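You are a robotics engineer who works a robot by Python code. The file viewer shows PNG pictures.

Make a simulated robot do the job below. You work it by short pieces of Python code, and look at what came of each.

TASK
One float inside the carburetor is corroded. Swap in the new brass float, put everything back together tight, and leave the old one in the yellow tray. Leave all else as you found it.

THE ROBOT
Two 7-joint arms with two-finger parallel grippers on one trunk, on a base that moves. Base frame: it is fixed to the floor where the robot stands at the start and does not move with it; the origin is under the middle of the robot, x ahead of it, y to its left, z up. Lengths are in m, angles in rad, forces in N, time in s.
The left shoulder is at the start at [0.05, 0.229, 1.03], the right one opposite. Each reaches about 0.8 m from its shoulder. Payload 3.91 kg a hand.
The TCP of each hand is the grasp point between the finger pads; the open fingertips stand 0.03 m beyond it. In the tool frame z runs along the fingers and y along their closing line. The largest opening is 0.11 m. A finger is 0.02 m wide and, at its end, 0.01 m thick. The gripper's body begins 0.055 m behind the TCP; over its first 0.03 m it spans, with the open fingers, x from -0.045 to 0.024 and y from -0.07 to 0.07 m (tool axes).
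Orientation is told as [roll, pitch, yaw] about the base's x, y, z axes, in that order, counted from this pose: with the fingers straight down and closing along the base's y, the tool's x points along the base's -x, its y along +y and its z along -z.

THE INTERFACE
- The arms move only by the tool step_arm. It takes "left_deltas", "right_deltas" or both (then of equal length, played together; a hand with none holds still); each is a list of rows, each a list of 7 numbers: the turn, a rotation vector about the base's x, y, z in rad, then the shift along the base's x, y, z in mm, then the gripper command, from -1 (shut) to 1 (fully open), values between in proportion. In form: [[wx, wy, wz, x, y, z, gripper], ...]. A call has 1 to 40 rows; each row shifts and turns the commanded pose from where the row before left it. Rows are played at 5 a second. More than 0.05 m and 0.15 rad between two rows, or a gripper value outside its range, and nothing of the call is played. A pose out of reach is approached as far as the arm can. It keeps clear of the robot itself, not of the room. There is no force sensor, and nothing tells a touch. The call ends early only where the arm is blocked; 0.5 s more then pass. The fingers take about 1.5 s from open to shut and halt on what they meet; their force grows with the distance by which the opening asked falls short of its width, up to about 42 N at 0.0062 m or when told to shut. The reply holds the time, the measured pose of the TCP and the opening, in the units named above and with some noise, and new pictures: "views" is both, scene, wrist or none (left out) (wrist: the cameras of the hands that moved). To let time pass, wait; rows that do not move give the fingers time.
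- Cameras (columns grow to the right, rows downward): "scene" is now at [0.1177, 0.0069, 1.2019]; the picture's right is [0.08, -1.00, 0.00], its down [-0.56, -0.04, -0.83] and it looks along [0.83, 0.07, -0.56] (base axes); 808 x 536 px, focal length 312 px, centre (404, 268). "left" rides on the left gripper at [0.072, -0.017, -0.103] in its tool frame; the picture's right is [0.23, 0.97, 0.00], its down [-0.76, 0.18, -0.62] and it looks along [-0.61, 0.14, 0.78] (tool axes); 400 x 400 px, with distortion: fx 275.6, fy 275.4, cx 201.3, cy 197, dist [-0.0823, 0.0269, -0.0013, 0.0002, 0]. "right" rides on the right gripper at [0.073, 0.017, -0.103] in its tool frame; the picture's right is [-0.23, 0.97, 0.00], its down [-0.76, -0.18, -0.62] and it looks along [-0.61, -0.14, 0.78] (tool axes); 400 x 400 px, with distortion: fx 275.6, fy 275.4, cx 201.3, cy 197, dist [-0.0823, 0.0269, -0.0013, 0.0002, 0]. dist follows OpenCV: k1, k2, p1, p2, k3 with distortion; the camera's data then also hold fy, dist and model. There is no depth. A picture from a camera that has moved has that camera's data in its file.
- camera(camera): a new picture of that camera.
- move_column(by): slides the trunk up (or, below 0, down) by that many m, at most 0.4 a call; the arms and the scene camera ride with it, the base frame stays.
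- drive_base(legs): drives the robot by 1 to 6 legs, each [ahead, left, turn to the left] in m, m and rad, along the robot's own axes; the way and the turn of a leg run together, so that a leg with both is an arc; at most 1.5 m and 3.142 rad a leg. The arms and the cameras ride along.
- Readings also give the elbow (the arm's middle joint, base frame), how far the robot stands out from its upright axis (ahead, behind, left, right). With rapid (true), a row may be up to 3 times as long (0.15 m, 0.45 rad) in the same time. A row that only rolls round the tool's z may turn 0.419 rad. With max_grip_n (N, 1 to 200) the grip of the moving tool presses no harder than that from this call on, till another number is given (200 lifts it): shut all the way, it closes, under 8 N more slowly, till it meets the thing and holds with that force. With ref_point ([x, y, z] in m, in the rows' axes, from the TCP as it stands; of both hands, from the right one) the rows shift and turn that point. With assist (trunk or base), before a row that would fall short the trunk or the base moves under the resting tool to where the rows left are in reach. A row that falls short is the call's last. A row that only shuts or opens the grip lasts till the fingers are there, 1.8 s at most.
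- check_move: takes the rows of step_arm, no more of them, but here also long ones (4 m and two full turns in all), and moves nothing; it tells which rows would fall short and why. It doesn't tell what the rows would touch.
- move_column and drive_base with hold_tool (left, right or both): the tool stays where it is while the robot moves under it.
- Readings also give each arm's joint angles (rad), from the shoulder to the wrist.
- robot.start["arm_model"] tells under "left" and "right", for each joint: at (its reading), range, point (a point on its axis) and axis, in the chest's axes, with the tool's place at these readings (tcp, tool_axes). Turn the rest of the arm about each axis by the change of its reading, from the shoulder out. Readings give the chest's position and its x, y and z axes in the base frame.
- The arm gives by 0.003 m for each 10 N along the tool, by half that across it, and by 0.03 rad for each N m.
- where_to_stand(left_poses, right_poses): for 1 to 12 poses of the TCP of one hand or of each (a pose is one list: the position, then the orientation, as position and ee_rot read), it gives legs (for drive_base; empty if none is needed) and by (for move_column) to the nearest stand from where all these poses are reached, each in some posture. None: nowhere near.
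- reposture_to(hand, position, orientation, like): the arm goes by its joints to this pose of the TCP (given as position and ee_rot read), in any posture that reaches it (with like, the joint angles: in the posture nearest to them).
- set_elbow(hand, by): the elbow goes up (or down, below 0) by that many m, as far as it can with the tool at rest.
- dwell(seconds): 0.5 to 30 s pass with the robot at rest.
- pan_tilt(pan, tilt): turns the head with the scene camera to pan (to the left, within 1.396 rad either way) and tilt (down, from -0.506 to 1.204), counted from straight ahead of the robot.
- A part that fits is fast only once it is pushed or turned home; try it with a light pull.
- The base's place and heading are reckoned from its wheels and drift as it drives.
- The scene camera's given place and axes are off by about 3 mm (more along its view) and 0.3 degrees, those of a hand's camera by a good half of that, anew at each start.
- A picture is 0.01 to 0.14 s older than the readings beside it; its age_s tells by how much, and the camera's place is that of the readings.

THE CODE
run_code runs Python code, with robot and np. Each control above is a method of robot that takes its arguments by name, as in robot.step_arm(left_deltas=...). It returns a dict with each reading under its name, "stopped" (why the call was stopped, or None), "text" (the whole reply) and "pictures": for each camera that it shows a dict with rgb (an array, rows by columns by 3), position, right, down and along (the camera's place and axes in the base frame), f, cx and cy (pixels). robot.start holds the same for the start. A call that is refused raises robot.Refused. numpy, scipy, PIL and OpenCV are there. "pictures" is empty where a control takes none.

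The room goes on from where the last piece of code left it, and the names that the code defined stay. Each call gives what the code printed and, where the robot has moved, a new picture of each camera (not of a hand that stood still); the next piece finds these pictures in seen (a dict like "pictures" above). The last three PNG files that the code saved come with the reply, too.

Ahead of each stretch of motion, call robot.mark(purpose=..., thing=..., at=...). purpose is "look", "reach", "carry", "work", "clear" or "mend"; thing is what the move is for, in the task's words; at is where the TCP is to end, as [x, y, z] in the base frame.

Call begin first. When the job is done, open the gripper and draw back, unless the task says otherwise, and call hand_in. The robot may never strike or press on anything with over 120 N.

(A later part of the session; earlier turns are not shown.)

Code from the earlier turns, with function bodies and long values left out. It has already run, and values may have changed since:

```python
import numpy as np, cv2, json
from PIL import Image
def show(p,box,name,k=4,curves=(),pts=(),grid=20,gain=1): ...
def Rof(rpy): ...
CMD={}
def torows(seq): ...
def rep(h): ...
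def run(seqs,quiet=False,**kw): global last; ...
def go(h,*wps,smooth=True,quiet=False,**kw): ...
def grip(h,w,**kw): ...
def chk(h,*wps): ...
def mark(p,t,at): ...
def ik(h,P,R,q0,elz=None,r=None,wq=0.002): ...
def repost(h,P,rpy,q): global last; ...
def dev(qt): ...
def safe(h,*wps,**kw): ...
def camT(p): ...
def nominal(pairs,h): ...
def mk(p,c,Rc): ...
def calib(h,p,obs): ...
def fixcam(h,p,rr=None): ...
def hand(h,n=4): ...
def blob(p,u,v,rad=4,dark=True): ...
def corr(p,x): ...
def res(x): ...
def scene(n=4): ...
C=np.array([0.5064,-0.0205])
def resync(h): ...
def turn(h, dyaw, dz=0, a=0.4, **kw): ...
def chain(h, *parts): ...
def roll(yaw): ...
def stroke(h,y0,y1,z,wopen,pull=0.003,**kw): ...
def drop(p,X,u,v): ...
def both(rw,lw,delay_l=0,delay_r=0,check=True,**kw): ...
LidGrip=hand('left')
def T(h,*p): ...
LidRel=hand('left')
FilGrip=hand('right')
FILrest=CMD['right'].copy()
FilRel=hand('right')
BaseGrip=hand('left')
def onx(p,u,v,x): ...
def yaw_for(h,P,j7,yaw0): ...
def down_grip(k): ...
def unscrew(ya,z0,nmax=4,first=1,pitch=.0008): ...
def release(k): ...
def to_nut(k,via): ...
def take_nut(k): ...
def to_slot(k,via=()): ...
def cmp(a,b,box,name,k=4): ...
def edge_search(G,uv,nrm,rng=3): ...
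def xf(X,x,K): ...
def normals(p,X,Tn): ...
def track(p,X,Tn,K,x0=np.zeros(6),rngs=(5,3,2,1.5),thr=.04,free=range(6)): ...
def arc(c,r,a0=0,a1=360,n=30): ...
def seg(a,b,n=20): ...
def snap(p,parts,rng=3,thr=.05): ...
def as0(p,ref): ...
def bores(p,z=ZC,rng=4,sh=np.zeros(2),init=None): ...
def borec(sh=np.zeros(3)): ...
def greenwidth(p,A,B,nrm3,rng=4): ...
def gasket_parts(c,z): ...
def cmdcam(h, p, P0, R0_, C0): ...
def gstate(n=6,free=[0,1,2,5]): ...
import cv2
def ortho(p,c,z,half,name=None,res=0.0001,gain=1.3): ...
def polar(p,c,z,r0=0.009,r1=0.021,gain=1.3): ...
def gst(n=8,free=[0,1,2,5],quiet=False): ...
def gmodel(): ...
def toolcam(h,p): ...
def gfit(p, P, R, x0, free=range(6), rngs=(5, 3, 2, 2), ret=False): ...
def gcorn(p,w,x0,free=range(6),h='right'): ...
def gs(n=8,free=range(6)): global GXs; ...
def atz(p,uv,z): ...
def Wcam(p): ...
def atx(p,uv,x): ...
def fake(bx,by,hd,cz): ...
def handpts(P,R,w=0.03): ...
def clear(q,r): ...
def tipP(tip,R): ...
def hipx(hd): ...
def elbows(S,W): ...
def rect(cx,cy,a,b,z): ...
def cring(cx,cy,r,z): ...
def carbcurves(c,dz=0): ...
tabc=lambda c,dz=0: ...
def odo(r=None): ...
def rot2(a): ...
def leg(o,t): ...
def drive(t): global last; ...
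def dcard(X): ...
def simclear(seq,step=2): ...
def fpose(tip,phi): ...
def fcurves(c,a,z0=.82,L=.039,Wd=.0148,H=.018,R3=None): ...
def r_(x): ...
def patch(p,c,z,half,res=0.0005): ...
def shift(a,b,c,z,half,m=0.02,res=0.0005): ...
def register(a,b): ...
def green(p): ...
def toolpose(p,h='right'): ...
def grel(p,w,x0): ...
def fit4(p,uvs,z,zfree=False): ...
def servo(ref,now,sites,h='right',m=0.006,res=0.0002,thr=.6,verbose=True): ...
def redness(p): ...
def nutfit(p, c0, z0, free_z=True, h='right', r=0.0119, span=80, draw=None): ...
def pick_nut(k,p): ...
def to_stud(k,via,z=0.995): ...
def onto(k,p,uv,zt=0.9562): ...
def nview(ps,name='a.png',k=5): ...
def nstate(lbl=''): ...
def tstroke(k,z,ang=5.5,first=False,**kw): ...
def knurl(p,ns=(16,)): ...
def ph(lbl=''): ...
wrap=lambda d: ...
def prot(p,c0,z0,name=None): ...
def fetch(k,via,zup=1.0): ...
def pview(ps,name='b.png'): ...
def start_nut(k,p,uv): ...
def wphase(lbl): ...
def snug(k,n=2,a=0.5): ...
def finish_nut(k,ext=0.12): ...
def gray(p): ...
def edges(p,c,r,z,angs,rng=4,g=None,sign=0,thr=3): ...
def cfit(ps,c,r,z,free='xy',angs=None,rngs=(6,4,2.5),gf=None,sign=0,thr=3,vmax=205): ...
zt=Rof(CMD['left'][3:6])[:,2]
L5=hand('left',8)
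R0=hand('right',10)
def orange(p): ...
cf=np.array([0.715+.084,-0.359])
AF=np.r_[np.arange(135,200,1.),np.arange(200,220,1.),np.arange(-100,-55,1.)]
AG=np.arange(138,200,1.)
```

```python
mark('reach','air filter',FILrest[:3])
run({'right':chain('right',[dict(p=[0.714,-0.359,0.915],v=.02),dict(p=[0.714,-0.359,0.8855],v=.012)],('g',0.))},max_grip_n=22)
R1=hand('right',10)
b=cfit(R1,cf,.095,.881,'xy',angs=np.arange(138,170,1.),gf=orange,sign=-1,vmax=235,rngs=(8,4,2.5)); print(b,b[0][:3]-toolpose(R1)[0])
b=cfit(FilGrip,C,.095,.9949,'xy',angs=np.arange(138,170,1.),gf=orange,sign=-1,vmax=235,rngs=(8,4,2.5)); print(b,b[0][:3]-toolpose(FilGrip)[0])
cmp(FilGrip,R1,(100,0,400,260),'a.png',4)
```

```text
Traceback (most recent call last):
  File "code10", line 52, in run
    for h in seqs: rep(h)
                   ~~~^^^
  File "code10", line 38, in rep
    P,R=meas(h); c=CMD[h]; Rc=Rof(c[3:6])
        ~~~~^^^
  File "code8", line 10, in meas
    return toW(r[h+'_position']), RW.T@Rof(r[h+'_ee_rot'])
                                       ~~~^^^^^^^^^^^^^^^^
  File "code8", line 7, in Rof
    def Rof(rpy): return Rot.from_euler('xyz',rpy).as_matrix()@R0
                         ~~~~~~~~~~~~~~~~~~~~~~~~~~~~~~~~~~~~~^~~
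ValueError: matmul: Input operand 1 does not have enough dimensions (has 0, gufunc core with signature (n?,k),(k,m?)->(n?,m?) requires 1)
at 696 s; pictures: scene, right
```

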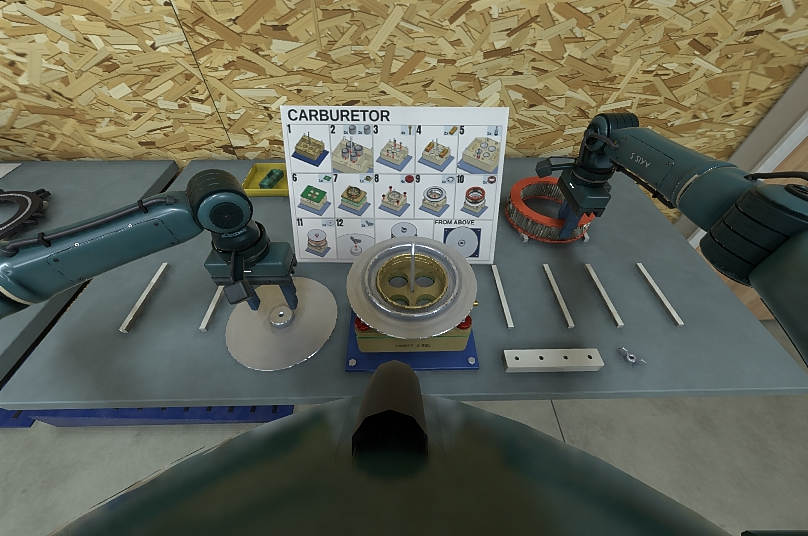

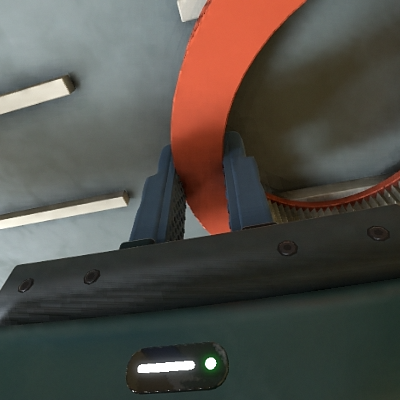

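```python
FilHover=R0; R0=np.diag([-1.,1,-1])
import types
used=set()
def names(co):
    s=set(co.co_names)
    for c in co.co_consts:
        if isinstance(c,types.CodeType): s|=names(c)
    return s
for k,v in list(globals().items()):
    if isinstance(v,types.FunctionType) and v.__globals__ is globals(): used|=names(v.__code__)
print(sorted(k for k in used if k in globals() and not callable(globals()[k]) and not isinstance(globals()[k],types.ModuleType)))
rep('right'); print(CMD)
F1=hand('right',10)
b=cfit(F1,cf,.095,.881,'xy',angs=np.arange(138,170,1.),gf=orange,sign=-1,vmax=235,rngs=(8,4,2.5)); print(b,b[0][:3]-toolpose(F1)[0])
b=cfit(FilGrip,C,.095,.9949,'xy',angs=np.arange(138,170,1.),gf=orange,sign=-1,vmax=235,rngs=(8,4,2.5)); print(b,b[0][:3]-toolpose(FilGrip)[0])
cmp(FilGrip,F1,(100,0,400,260),'a.png',4)
```

```text
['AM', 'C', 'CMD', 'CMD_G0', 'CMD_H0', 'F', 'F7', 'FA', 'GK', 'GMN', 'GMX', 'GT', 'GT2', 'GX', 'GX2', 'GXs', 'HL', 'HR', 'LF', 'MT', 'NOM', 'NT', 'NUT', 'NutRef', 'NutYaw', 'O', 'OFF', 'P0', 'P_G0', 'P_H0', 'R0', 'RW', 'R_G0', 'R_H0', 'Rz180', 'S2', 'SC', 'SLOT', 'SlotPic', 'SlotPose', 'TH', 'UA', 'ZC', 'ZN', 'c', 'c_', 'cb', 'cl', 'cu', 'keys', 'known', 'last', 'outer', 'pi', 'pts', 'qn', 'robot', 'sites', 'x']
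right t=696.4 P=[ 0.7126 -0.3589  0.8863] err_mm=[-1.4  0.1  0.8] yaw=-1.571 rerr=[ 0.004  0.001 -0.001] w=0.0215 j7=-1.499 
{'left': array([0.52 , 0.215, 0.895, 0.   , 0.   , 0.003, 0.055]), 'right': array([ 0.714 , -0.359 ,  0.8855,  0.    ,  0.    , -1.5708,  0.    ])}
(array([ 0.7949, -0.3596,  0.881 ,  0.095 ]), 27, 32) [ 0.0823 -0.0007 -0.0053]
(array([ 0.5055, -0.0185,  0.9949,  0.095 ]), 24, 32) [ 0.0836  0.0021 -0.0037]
at 696 s; pictures: a.png
```

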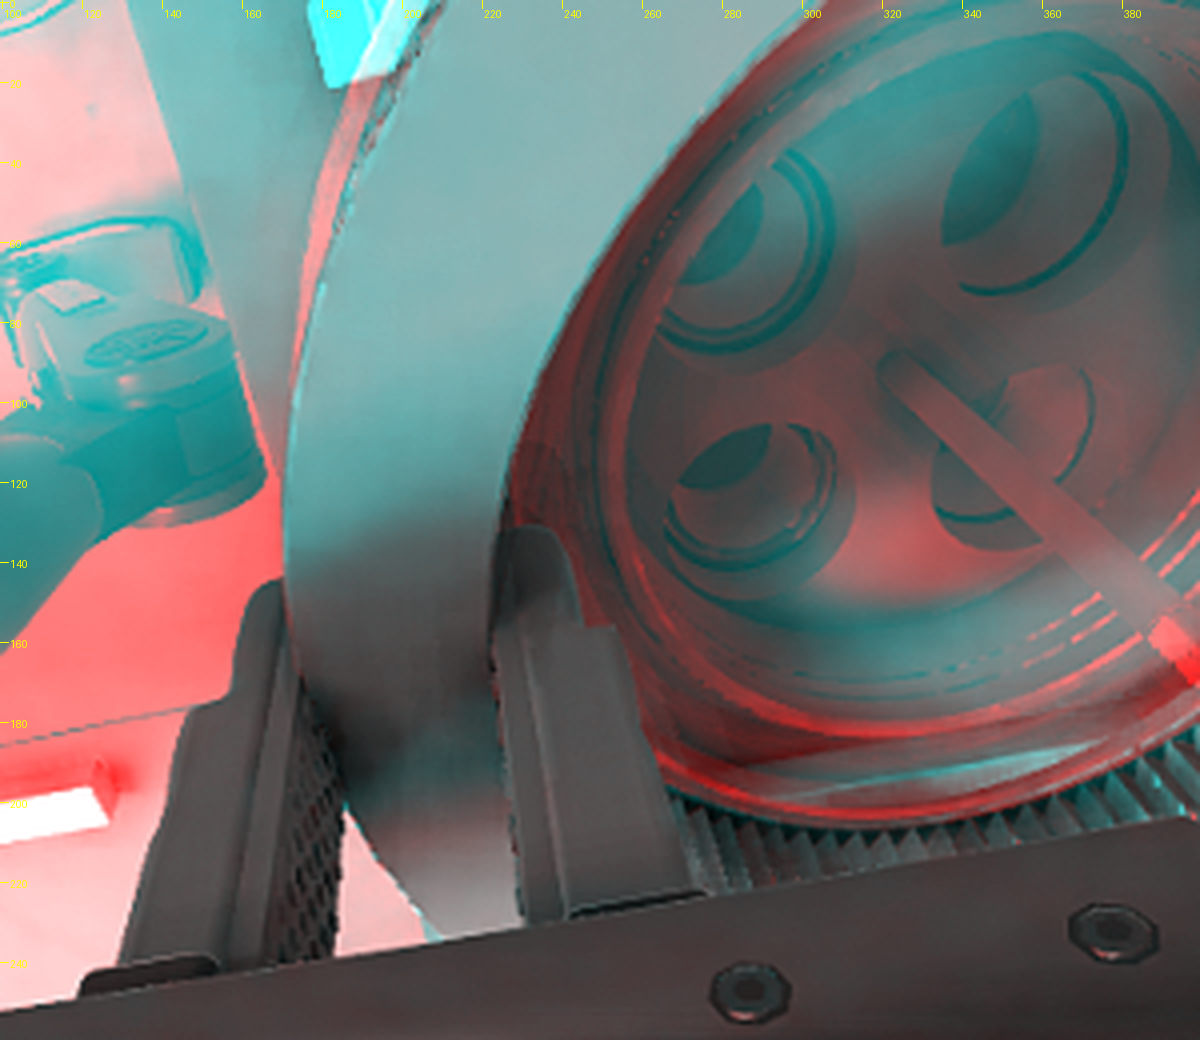

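```python
mark('carry','air filter',[0.4219,-0.0206,0.9986])
safe('right',dict(p=[0.714,-0.359,0.935],v=.014),dict(p=[0.56,-0.345,1.04],v=.028),dict(p=[0.45,-0.20,1.10],v=.028),dict(p=[0.426,-0.05,1.10],v=.026),dict(p=[0.4237,-0.0194,1.085],v=.018),dict(p=[0.4237,-0.0194,1.022],v=.016))
F2=hand('right',10)
cmp(F1,F2,(100,0,400,260),'a.png',4)
z=.92; servo(FilGrip,F2,[(C,z,.008),(C+[.015,-.015],z,.012),(C+[-.015,-.015],z,.012),(C+[.012,.015],z,.010),(C+[-.012,.015],z,.010)],'right',thr=.5)
Image.fromarray(np.hstack([ortho(FilGrip,C,0.92,.05,res=.0002),ortho(F2,C,0.92,.05,res=.0002)])).save('b.png')
```

```text
right t=703.1 P=[ 0.4212 -0.02    1.0217] err_mm=[-2.5 -0.6 -0.3] yaw=-1.571 rerr=[ 0.002  0.003 -0.001] w=0.0215 j7=0.108 
   [ 0.506 -0.02 ] [ 0.12 -1.26] 0.78
   [ 0.521 -0.036] [ 0.8  -1.98] 0.85
   [ 0.491 -0.036] [ 0.64 -0.87] 0.84
   [ 0.518 -0.006] [ 1.03 -1.67] 0.93
   [ 0.494 -0.006] [ 0.66 -1.24] 0.95
move mm [  1.13  -0.48 -22.29] dyaw -0.0133 obj shift [ 0.43 -1.13] 0.81 -0.0148
at 703 s; pictures: scene, right, a.png, b.png
```

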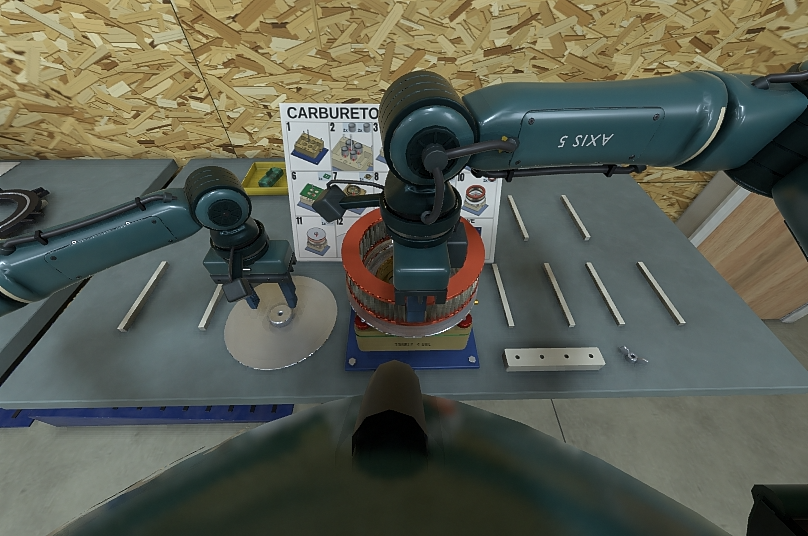

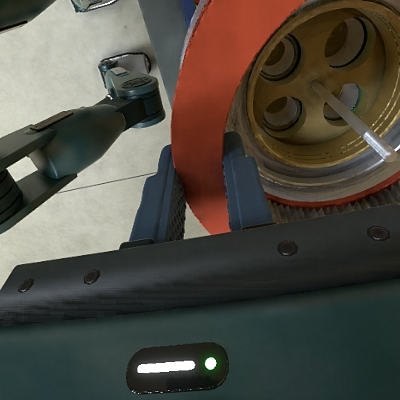

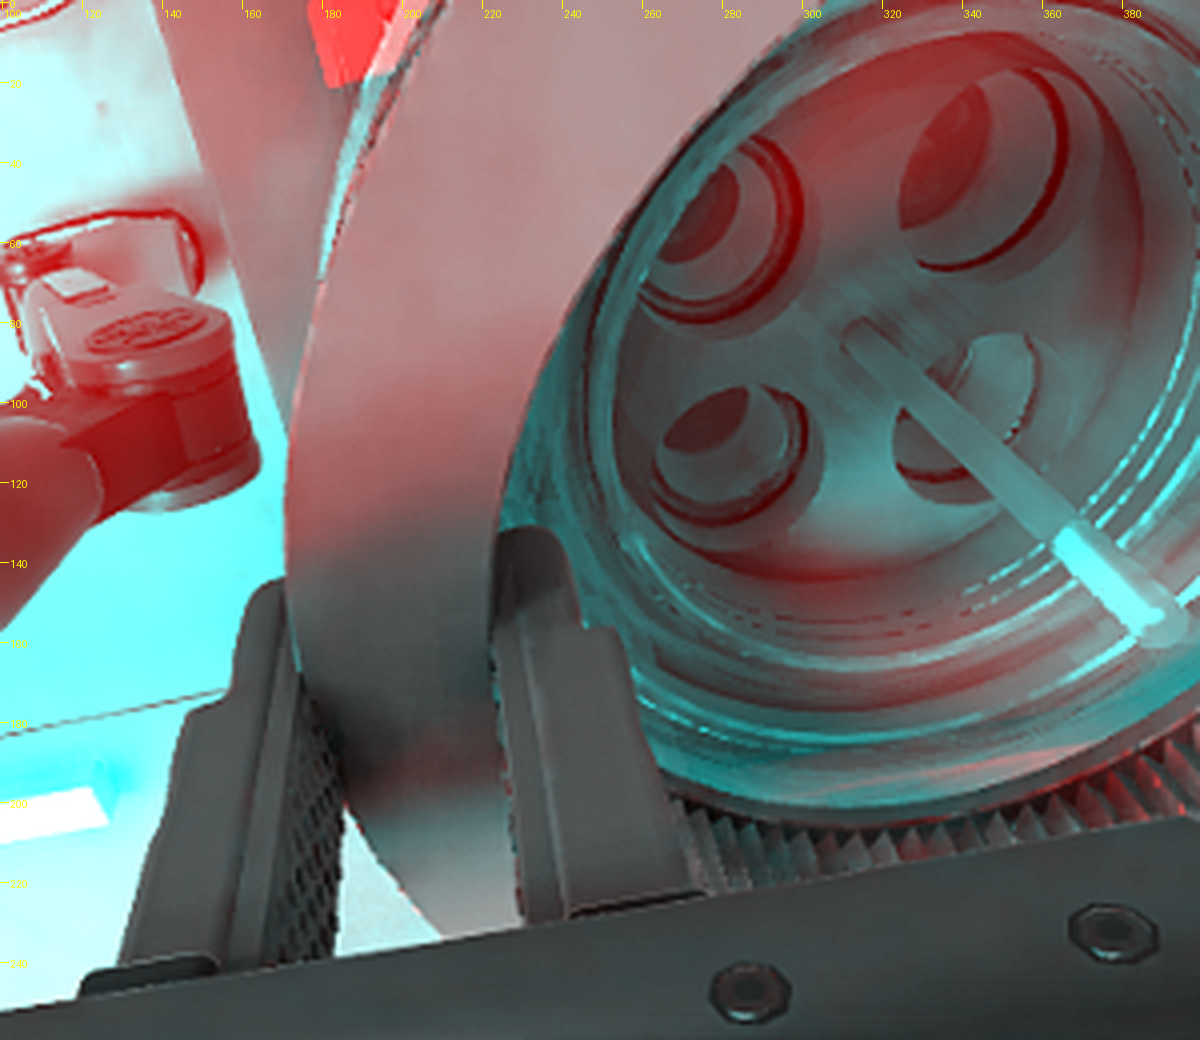

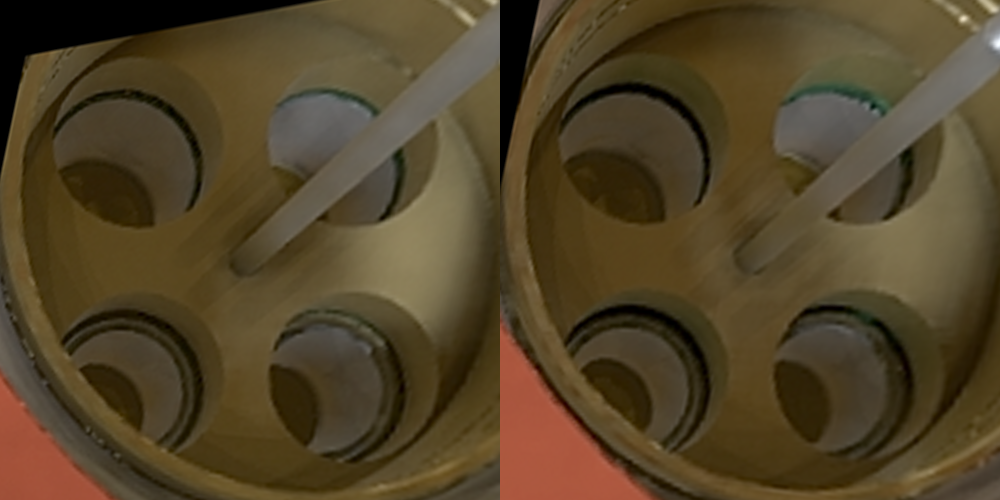

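```python
go('right',dict(p=[0.425,-0.021,1.014],v=.006),dict(p=[0.425,-0.021,0.9992],v=.004))
F3=hand('right',10)
cmp(FilGrip,F3,(100,0,400,260),'a.png',4)
z=.92; servo(FilGrip,F3,[(C,z,.008),(C+[.015,-.015],z,.012),(C+[-.015,-.015],z,.012),(C+[.012,.015],z,.010),(C+[-.012,.015],z,.010)],'right',thr=.5)
```

```text
right t=705.1 P=[ 0.4215 -0.0218  0.9992] err_mm=[-3.5 -0.8  0. ] yaw=-1.571 rerr=[ 0.004  0.001 -0.001] w=0.0215 j7=0.106 
   [ 0.506 -0.02 ] [-0.93 -1.53] 0.96
   [ 0.521 -0.036] [-0.97 -1.53] 0.94
   [ 0.491 -0.036] [-0.97 -0.88] 0.9
   [ 0.518 -0.006] [-0.54 -1.54] 0.98
   [ 0.494 -0.006] [-0.79 -1.25] 0.98
move mm [-0.26  0.84 -0.84] dyaw -0.0119 obj shift [-0.74 -1.45] -0.24 -0.0134
at 705 s; pictures: scene, right, a.png
```

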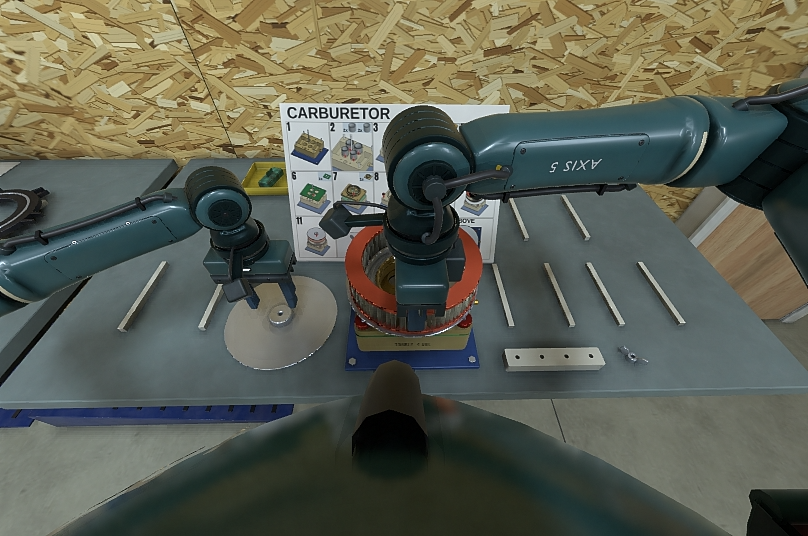

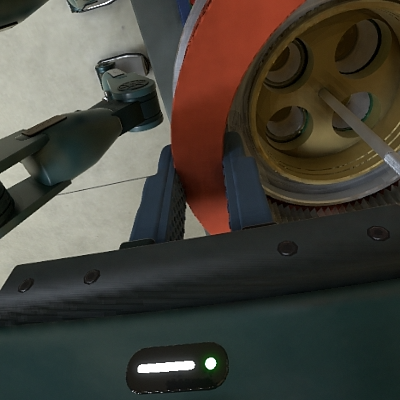

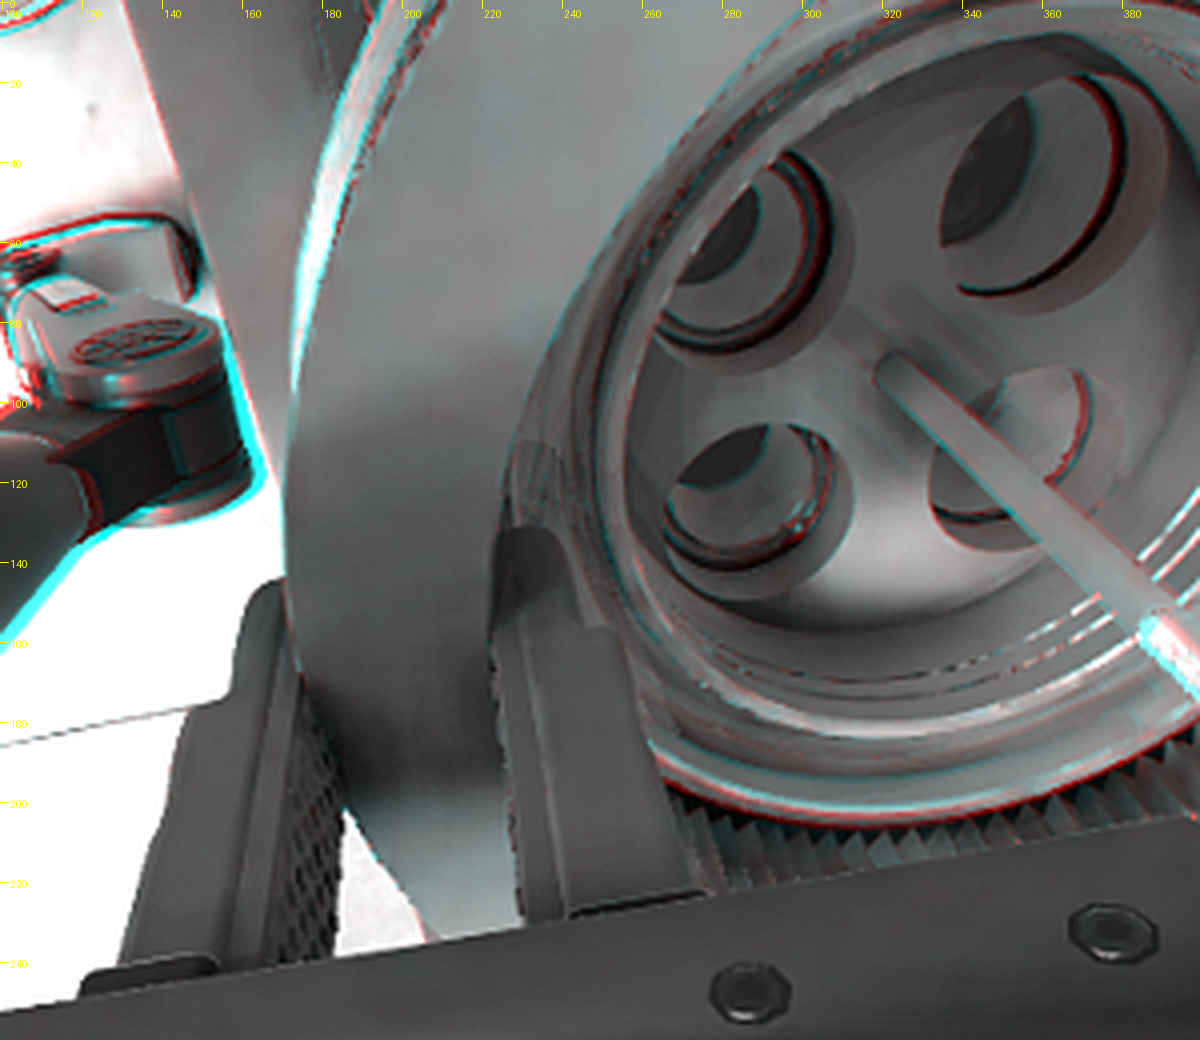

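```python
mark('clear','air filter',[0.43,-0.385,0.885])
grip('right',0.040)
F4=hand('right',8)
safe('right',dict(z=1.04,v=.016),dict(p=[0.42,-0.13,1.05],yaw=-1.4,w=.045),dict(p=[0.428,-0.32,0.96],yaw=-0.95,w=.052),dict(p=[0.43,-0.385,0.905],yaw=-0.8),dict(p=[0.43,-0.385,0.885],v=.012))
WH=hand('right',10)
cmp(FilGrip,F4,(100,0,400,260),'a.png',3)
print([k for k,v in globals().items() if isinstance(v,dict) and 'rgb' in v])
S1=scene(6); show(S1,(330,200,490,380),'b.png',6,grid=0)
```

```text
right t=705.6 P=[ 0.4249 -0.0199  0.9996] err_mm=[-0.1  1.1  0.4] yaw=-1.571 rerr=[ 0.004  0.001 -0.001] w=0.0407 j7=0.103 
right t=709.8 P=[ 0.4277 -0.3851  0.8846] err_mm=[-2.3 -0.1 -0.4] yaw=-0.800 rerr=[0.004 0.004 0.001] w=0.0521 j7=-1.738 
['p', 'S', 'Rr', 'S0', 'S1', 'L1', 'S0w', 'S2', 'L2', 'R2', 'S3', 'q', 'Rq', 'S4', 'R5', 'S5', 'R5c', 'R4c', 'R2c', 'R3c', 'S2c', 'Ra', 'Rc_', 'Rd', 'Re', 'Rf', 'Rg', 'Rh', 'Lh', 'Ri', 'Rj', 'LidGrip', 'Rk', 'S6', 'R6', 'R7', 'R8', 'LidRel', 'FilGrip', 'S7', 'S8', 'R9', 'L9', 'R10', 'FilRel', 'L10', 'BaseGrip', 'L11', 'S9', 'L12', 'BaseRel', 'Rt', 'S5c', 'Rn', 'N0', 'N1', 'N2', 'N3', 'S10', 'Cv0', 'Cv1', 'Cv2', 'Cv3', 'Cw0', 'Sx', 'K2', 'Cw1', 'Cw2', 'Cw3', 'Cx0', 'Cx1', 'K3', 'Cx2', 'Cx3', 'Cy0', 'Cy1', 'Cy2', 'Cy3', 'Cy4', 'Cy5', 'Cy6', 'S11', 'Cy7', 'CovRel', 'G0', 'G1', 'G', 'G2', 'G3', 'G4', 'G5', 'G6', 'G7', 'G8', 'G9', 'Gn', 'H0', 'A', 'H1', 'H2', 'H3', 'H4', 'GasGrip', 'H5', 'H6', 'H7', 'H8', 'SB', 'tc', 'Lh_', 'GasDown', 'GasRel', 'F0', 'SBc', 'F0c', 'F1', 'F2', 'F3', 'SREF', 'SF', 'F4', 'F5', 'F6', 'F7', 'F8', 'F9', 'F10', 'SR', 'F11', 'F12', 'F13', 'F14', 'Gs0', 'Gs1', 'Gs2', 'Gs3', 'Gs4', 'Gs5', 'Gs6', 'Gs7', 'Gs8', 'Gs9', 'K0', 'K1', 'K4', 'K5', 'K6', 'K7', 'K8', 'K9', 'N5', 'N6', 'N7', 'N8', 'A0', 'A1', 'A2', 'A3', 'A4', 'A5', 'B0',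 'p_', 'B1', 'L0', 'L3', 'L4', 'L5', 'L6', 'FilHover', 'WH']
at 710 s; pictures: scene, right, a.png, b.png
```

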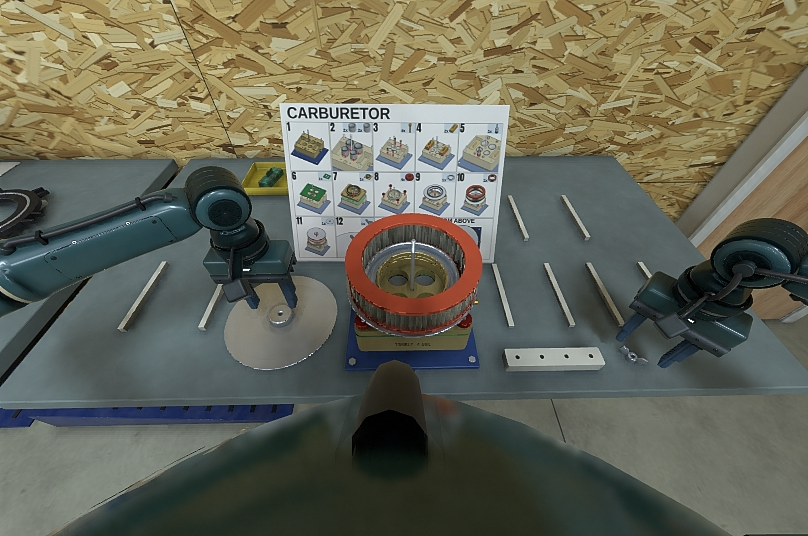

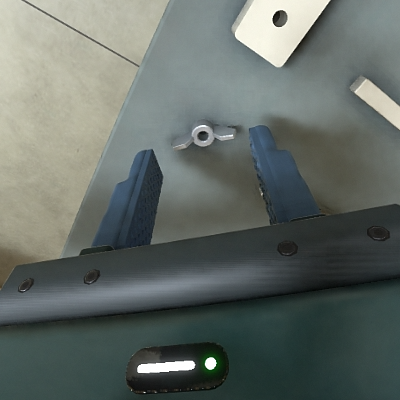

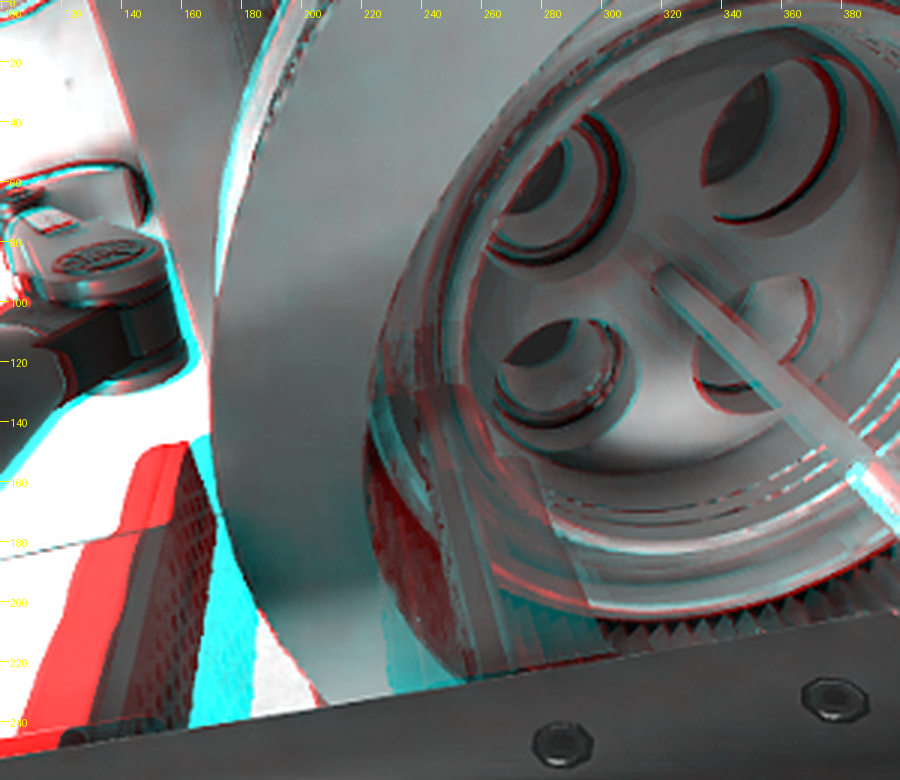

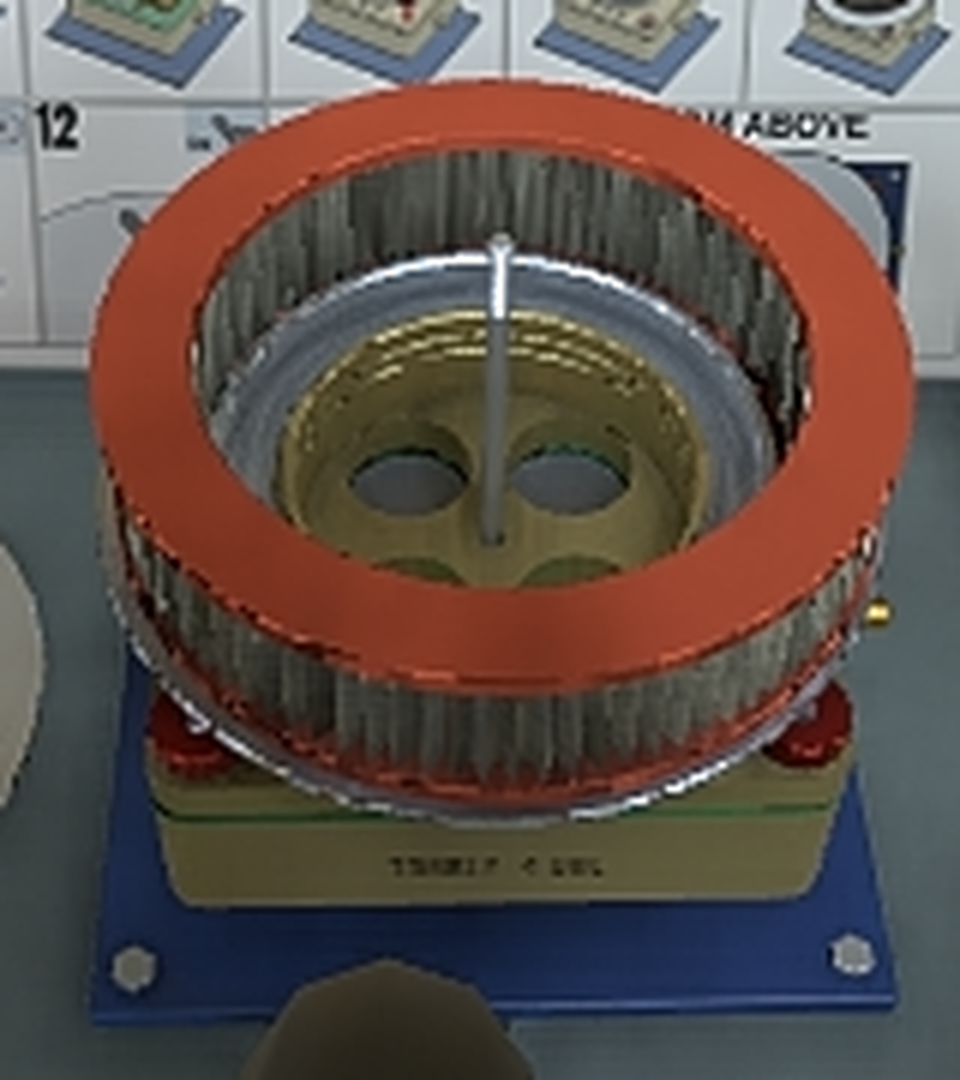

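```python
L6=hand('left',10); cl_=np.array([0.5207,0.2151])
print(toolpose(L6,'left')[0])
for z in(0.832,0.834,0.836):
    print(z); servo(LidRel,L6,[(cl_,z,.008),(cl_,z,.024)],'left')
    print('   ',cfit(LidRel,cl_,.1,z-.011,'xyr',angs=np.r_[np.arange(30,125,2),np.arange(-110,-30,2)],rngs=(10,5,2.5))[0].round(4),cfit(L6,cl_,.1,z-.011,'xyr',angs=np.r_[np.arange(30,135,2),np.arange(-130,-30,2)],rngs=(10,5,2.5))[0].round(4))
Image.fromarray(np.hstack([ortho(LidGrip,C,1.010,.025,res=.000125),ortho(LidRel,cl_,.834,.025,res=.000125),ortho(L6,cl_,.834,.025,res=.000125)])).save('a.png')
```

```text
[0.5195 0.2157 0.8955]
0.832
   [0.521 0.215] [-0.32 -0.08] 0.95
   [0.521 0.215] [-0.26 -0.03] 0.87
move mm [  0.91  -0.61 -41.1 ] dyaw 0.0015 obj shift [-0.29 -0.06] 0 0.0
    [0.5214 0.2155 0.821  0.0993] [0.5206 0.2156 0.821  0.0996]
0.834
   [0.521 0.215] [-0.04  0.01] 0.95
   [0.521 0.215] [-0.01  0.02] 0.86
move mm [  1.18  -0.54 -41.1 ] dyaw 0.0015 obj shift [-0.03  0.01] 0 0.0
    [0.5203 0.2152 0.823  0.0978] [0.5198 0.2154 0.823  0.0985]
0.836
   [0.521 0.215] [0.24 0.08] 0.95
   [0.521 0.215] [0.24 0.05] 0.84
move mm [  1.45  -0.48 -41.1 ] dyaw 0.0015 obj shift [0.24 0.07] 0 0.0
    [0.5193 0.2149 0.825  0.0964] [0.519  0.2152 0.825  0.0974]
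at 710 s; pictures: a.png
```

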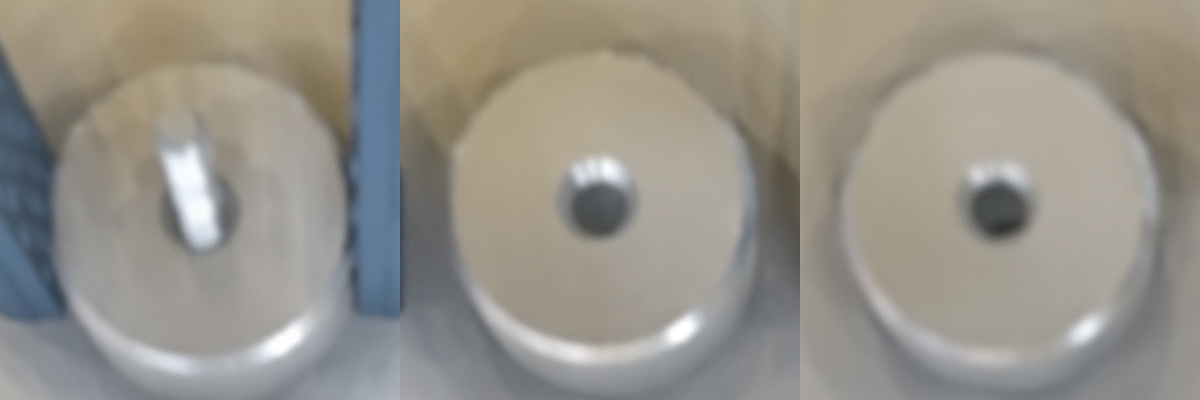

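```python
mark('reach','air cleaner lid',[0.5207,0.2151,0.8544])
run({'left':chain('left',[dict(p=[0.5208,0.2143,0.8545],v=.012)],('g',0.))},max_grip_n=200)
M1=hand('left',10)
cmp(LidGrip,M1,(130,90,290,230),'a.png',7)
print(toolpose(M1,'left')[0])
P,R=toolpose(M1,'left')
Image.fromarray(np.hstack([ortho(LidGrip,toolpose(LidGrip,'left')[0][:2],1.010,.025,res=.000125),ortho(M1,P[:2],P[2]-.0203,.025,res=.000125)])).save('b.png')
```

```text
left t=712.0 P=[0.5215 0.2132 0.8553] err_mm=[ 0.7 -1.1  0.8] yaw=0.003 rerr=[-0.003  0.003 -0.001] w=0.0385 j7=0.983 
[0.5215 0.2132 0.8553]
at 712 s; pictures: scene, left, a.png, b.png
```

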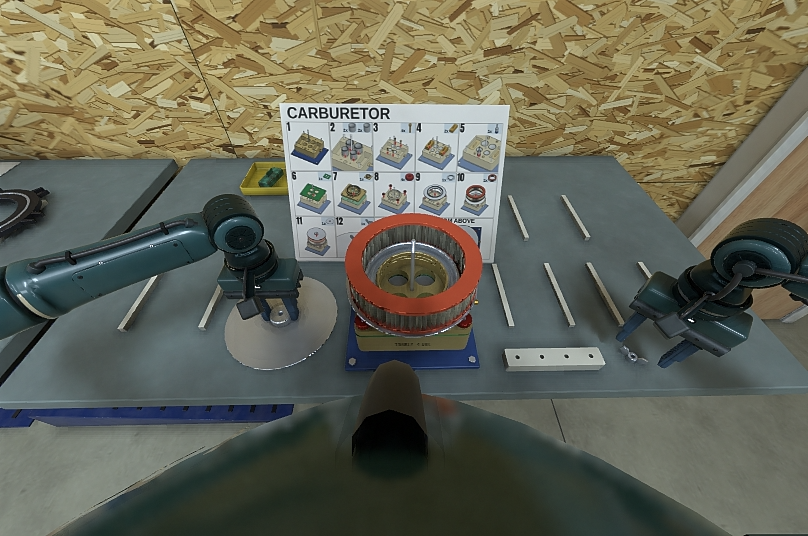

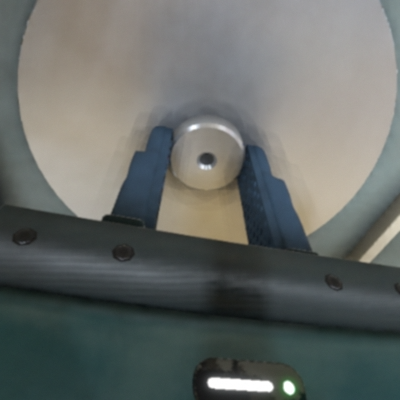

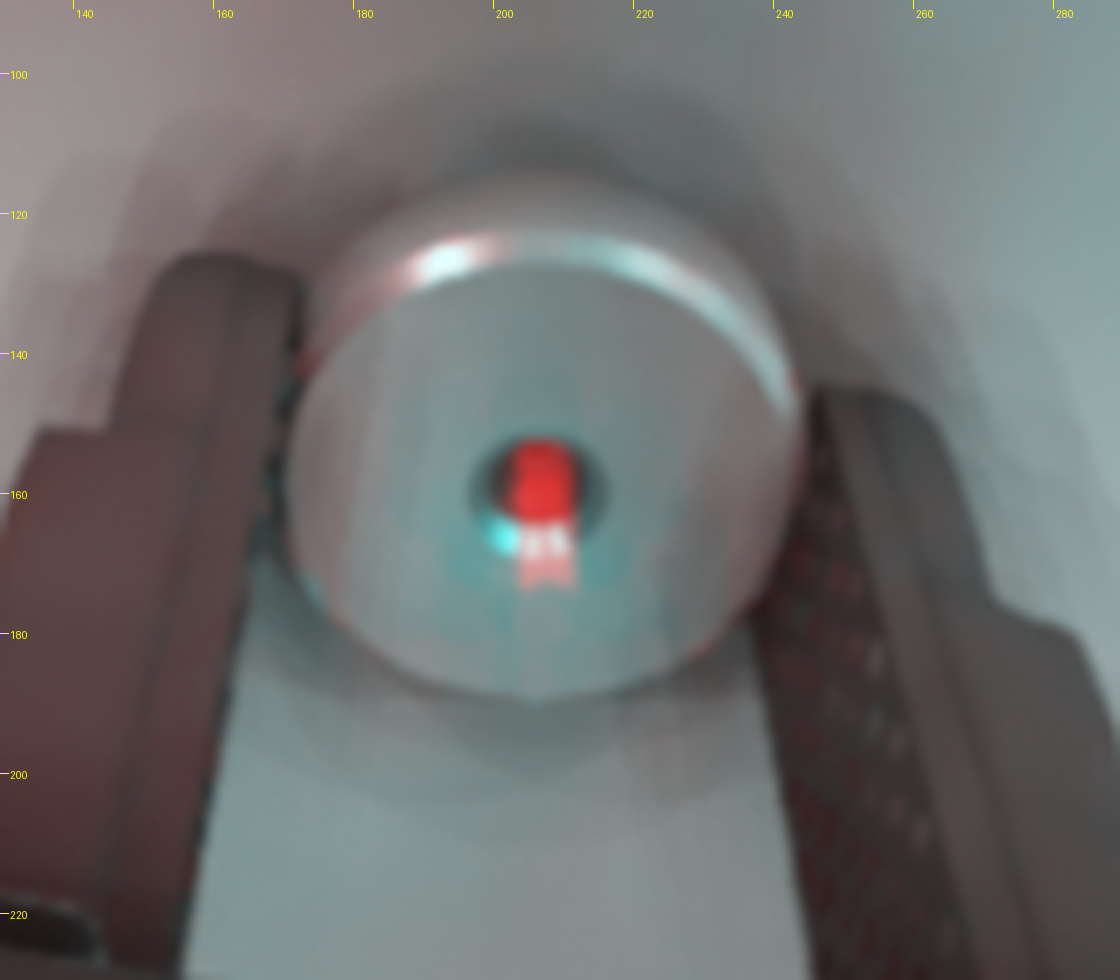

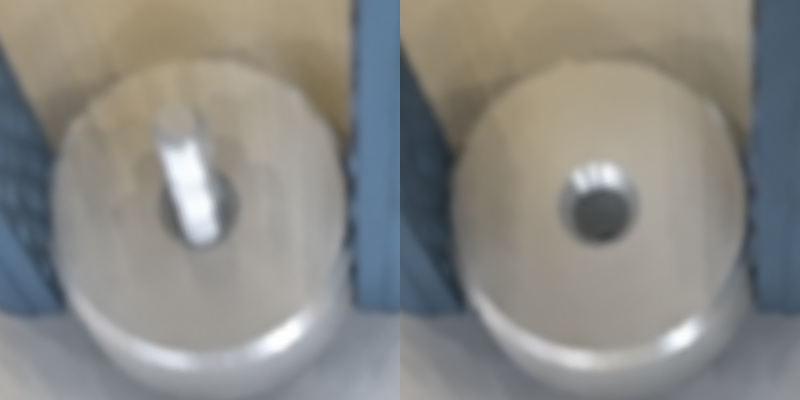

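```python
SStud=scene(16)
mark('carry','air cleaner lid',[C[0],C[1],1.0303])
safe('left',dict(p=[0.5208,0.2143,0.88],v=.014),dict(p=[0.52,0.212,1.03],v=.032),dict(p=[0.516,0.16,1.09],v=.03),dict(p=[0.508,0.01,1.092],v=.028),dict(p=[0.5062,-0.0215,1.083],v=.014),dict(p=[0.5062,-0.0215,1.067],v=.008))
M2=hand('left',12); SLid=scene(16)
Image.fromarray(np.hstack([cv2.resize(LidGrip['rgb'],None,fx=2,fy=2,interpolation=cv2.INTER_CUBIC)[:560],cv2.resize(M2['rgb'],None,fx=2,fy=2,interpolation=cv2.INTER_CUBIC)[:560]]).astype(np.uint8)).save('a.png')
cmp(M1,M2,(130,90,290,230),'b.png',5)
```

```text
left t=716.9 P=[ 0.5077 -0.0204  1.0668] err_mm=[ 1.5  1.1 -0.2] yaw=0.003 rerr=[-0.003  0.003 -0.001] w=0.0385 j7=1.456
at 717 s; pictures: scene, left, a.png, b.png
```

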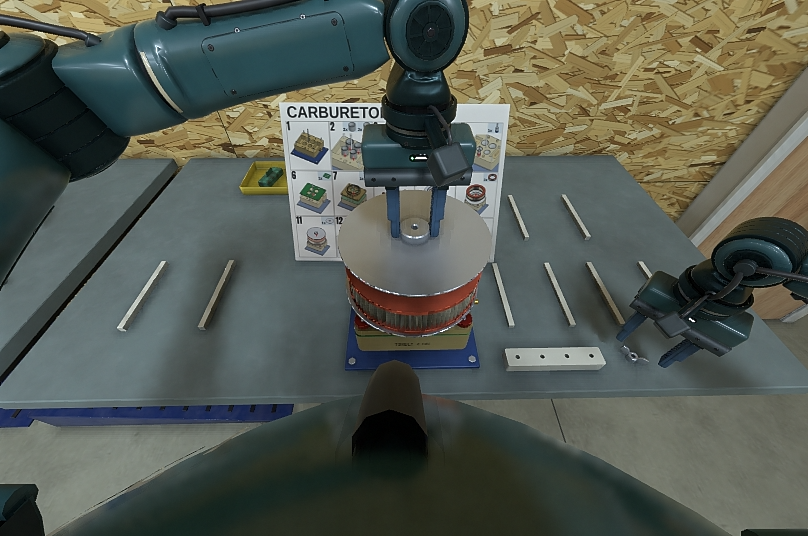

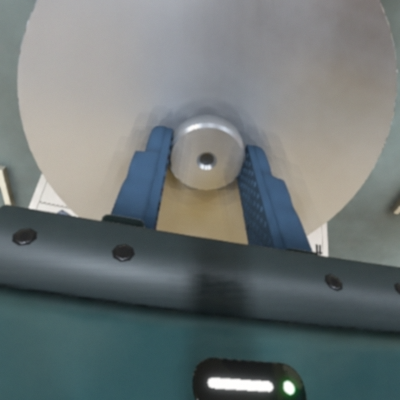

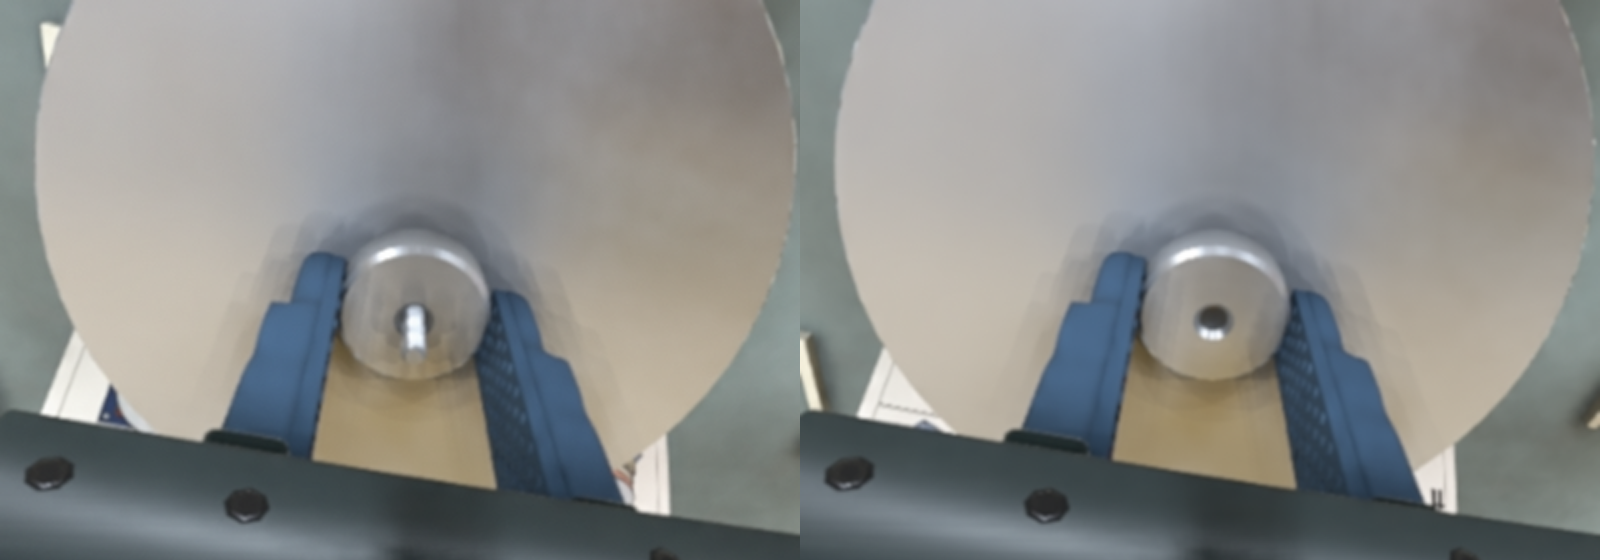

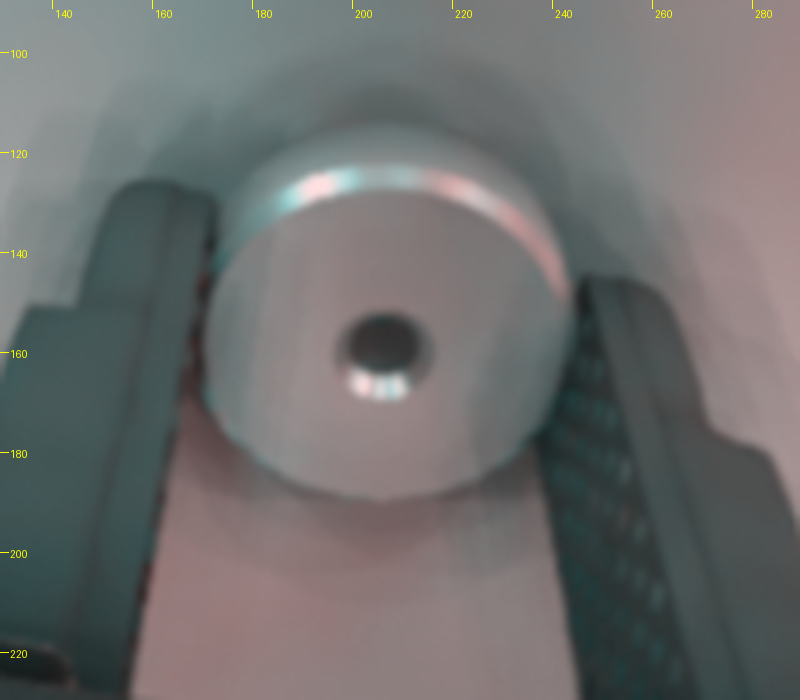

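```python
print(SStud['position'],SLid['position'],SStud['along'],SLid['along'])
Cs=C+[.002,.0014]
show(SStud,(395,230,430,300),'a.png',14,grid=5,curves=[cring(*Cs,.003,1.026),[[*Cs,.92],[*Cs,1.026]]])
AL=np.r_[np.arange(35,325,2.)]
for fr in('xy','xyz','xyr'):
    print(fr,cfit(SLid,Cs,.1,1.0345,fr,angs=AL,rngs=(5,3,2)))
for q in(SStud,SLid): 
    print('base',cfit(q,Cs,.1,.9425,'xy',angs=np.arange(100,261,2.),rngs=(3,2,1.5)), 'filter bottom')
print('filter top',cfit(SStud,Cs,.095,.9945,'xy',gf=orange,sign=-1,angs=np.arange(-100,101,2.),rngs=(4,3,2)),cfit(SStud,Cs,.095,.9945,'xyz',gf=orange,sign=-1,angs=np.arange(-110,111,2.),rngs=(4,3,2)))
b=cfit(SLid,Cs,.1,1.0345,'xy',angs=AL,rngs=(5,3,2))[0]
show(SLid,(330,180,500,380),'b.png',6,grid=10,curves=[cring(b[0],b[1],.1,1.0345),cring(b[0],b[1],.02,1.0465),cring(b[0],b[1],.0047,1.0465)])
cmp(SStud,SLid,(330,280,500,380),'c.png',7)
```

```text
[ 0.2049 -0.0011  1.3132] [ 0.2052 -0.0012  1.312 ] [ 0.6601 -0.015  -0.751 ] [ 0.66   -0.0149 -0.7512]
xy (array([ 0.5079, -0.0211,  1.0345,  0.1   ]), 115, 131)
xyz (array([ 0.508 , -0.0212,  1.0343,  0.1   ]), 114, 131)
xyr (array([ 0.5078, -0.0211,  1.0345,  0.0999]), 114, 131)
base (array([ 0.5101, -0.0173,  0.9425,  0.1   ]), 44, 66) filter bottom
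base (array([ 0.5103, -0.0172,  0.9425,  0.1   ]), 52, 64) filter bottom
filter top (array([ 0.5079, -0.0204,  0.9945,  0.095 ]), 95, 101) (array([ 0.5051, -0.0204,  0.9966,  0.095 ]), 109, 111)
at 717 s; pictures: a.png, b.png, c.png
```

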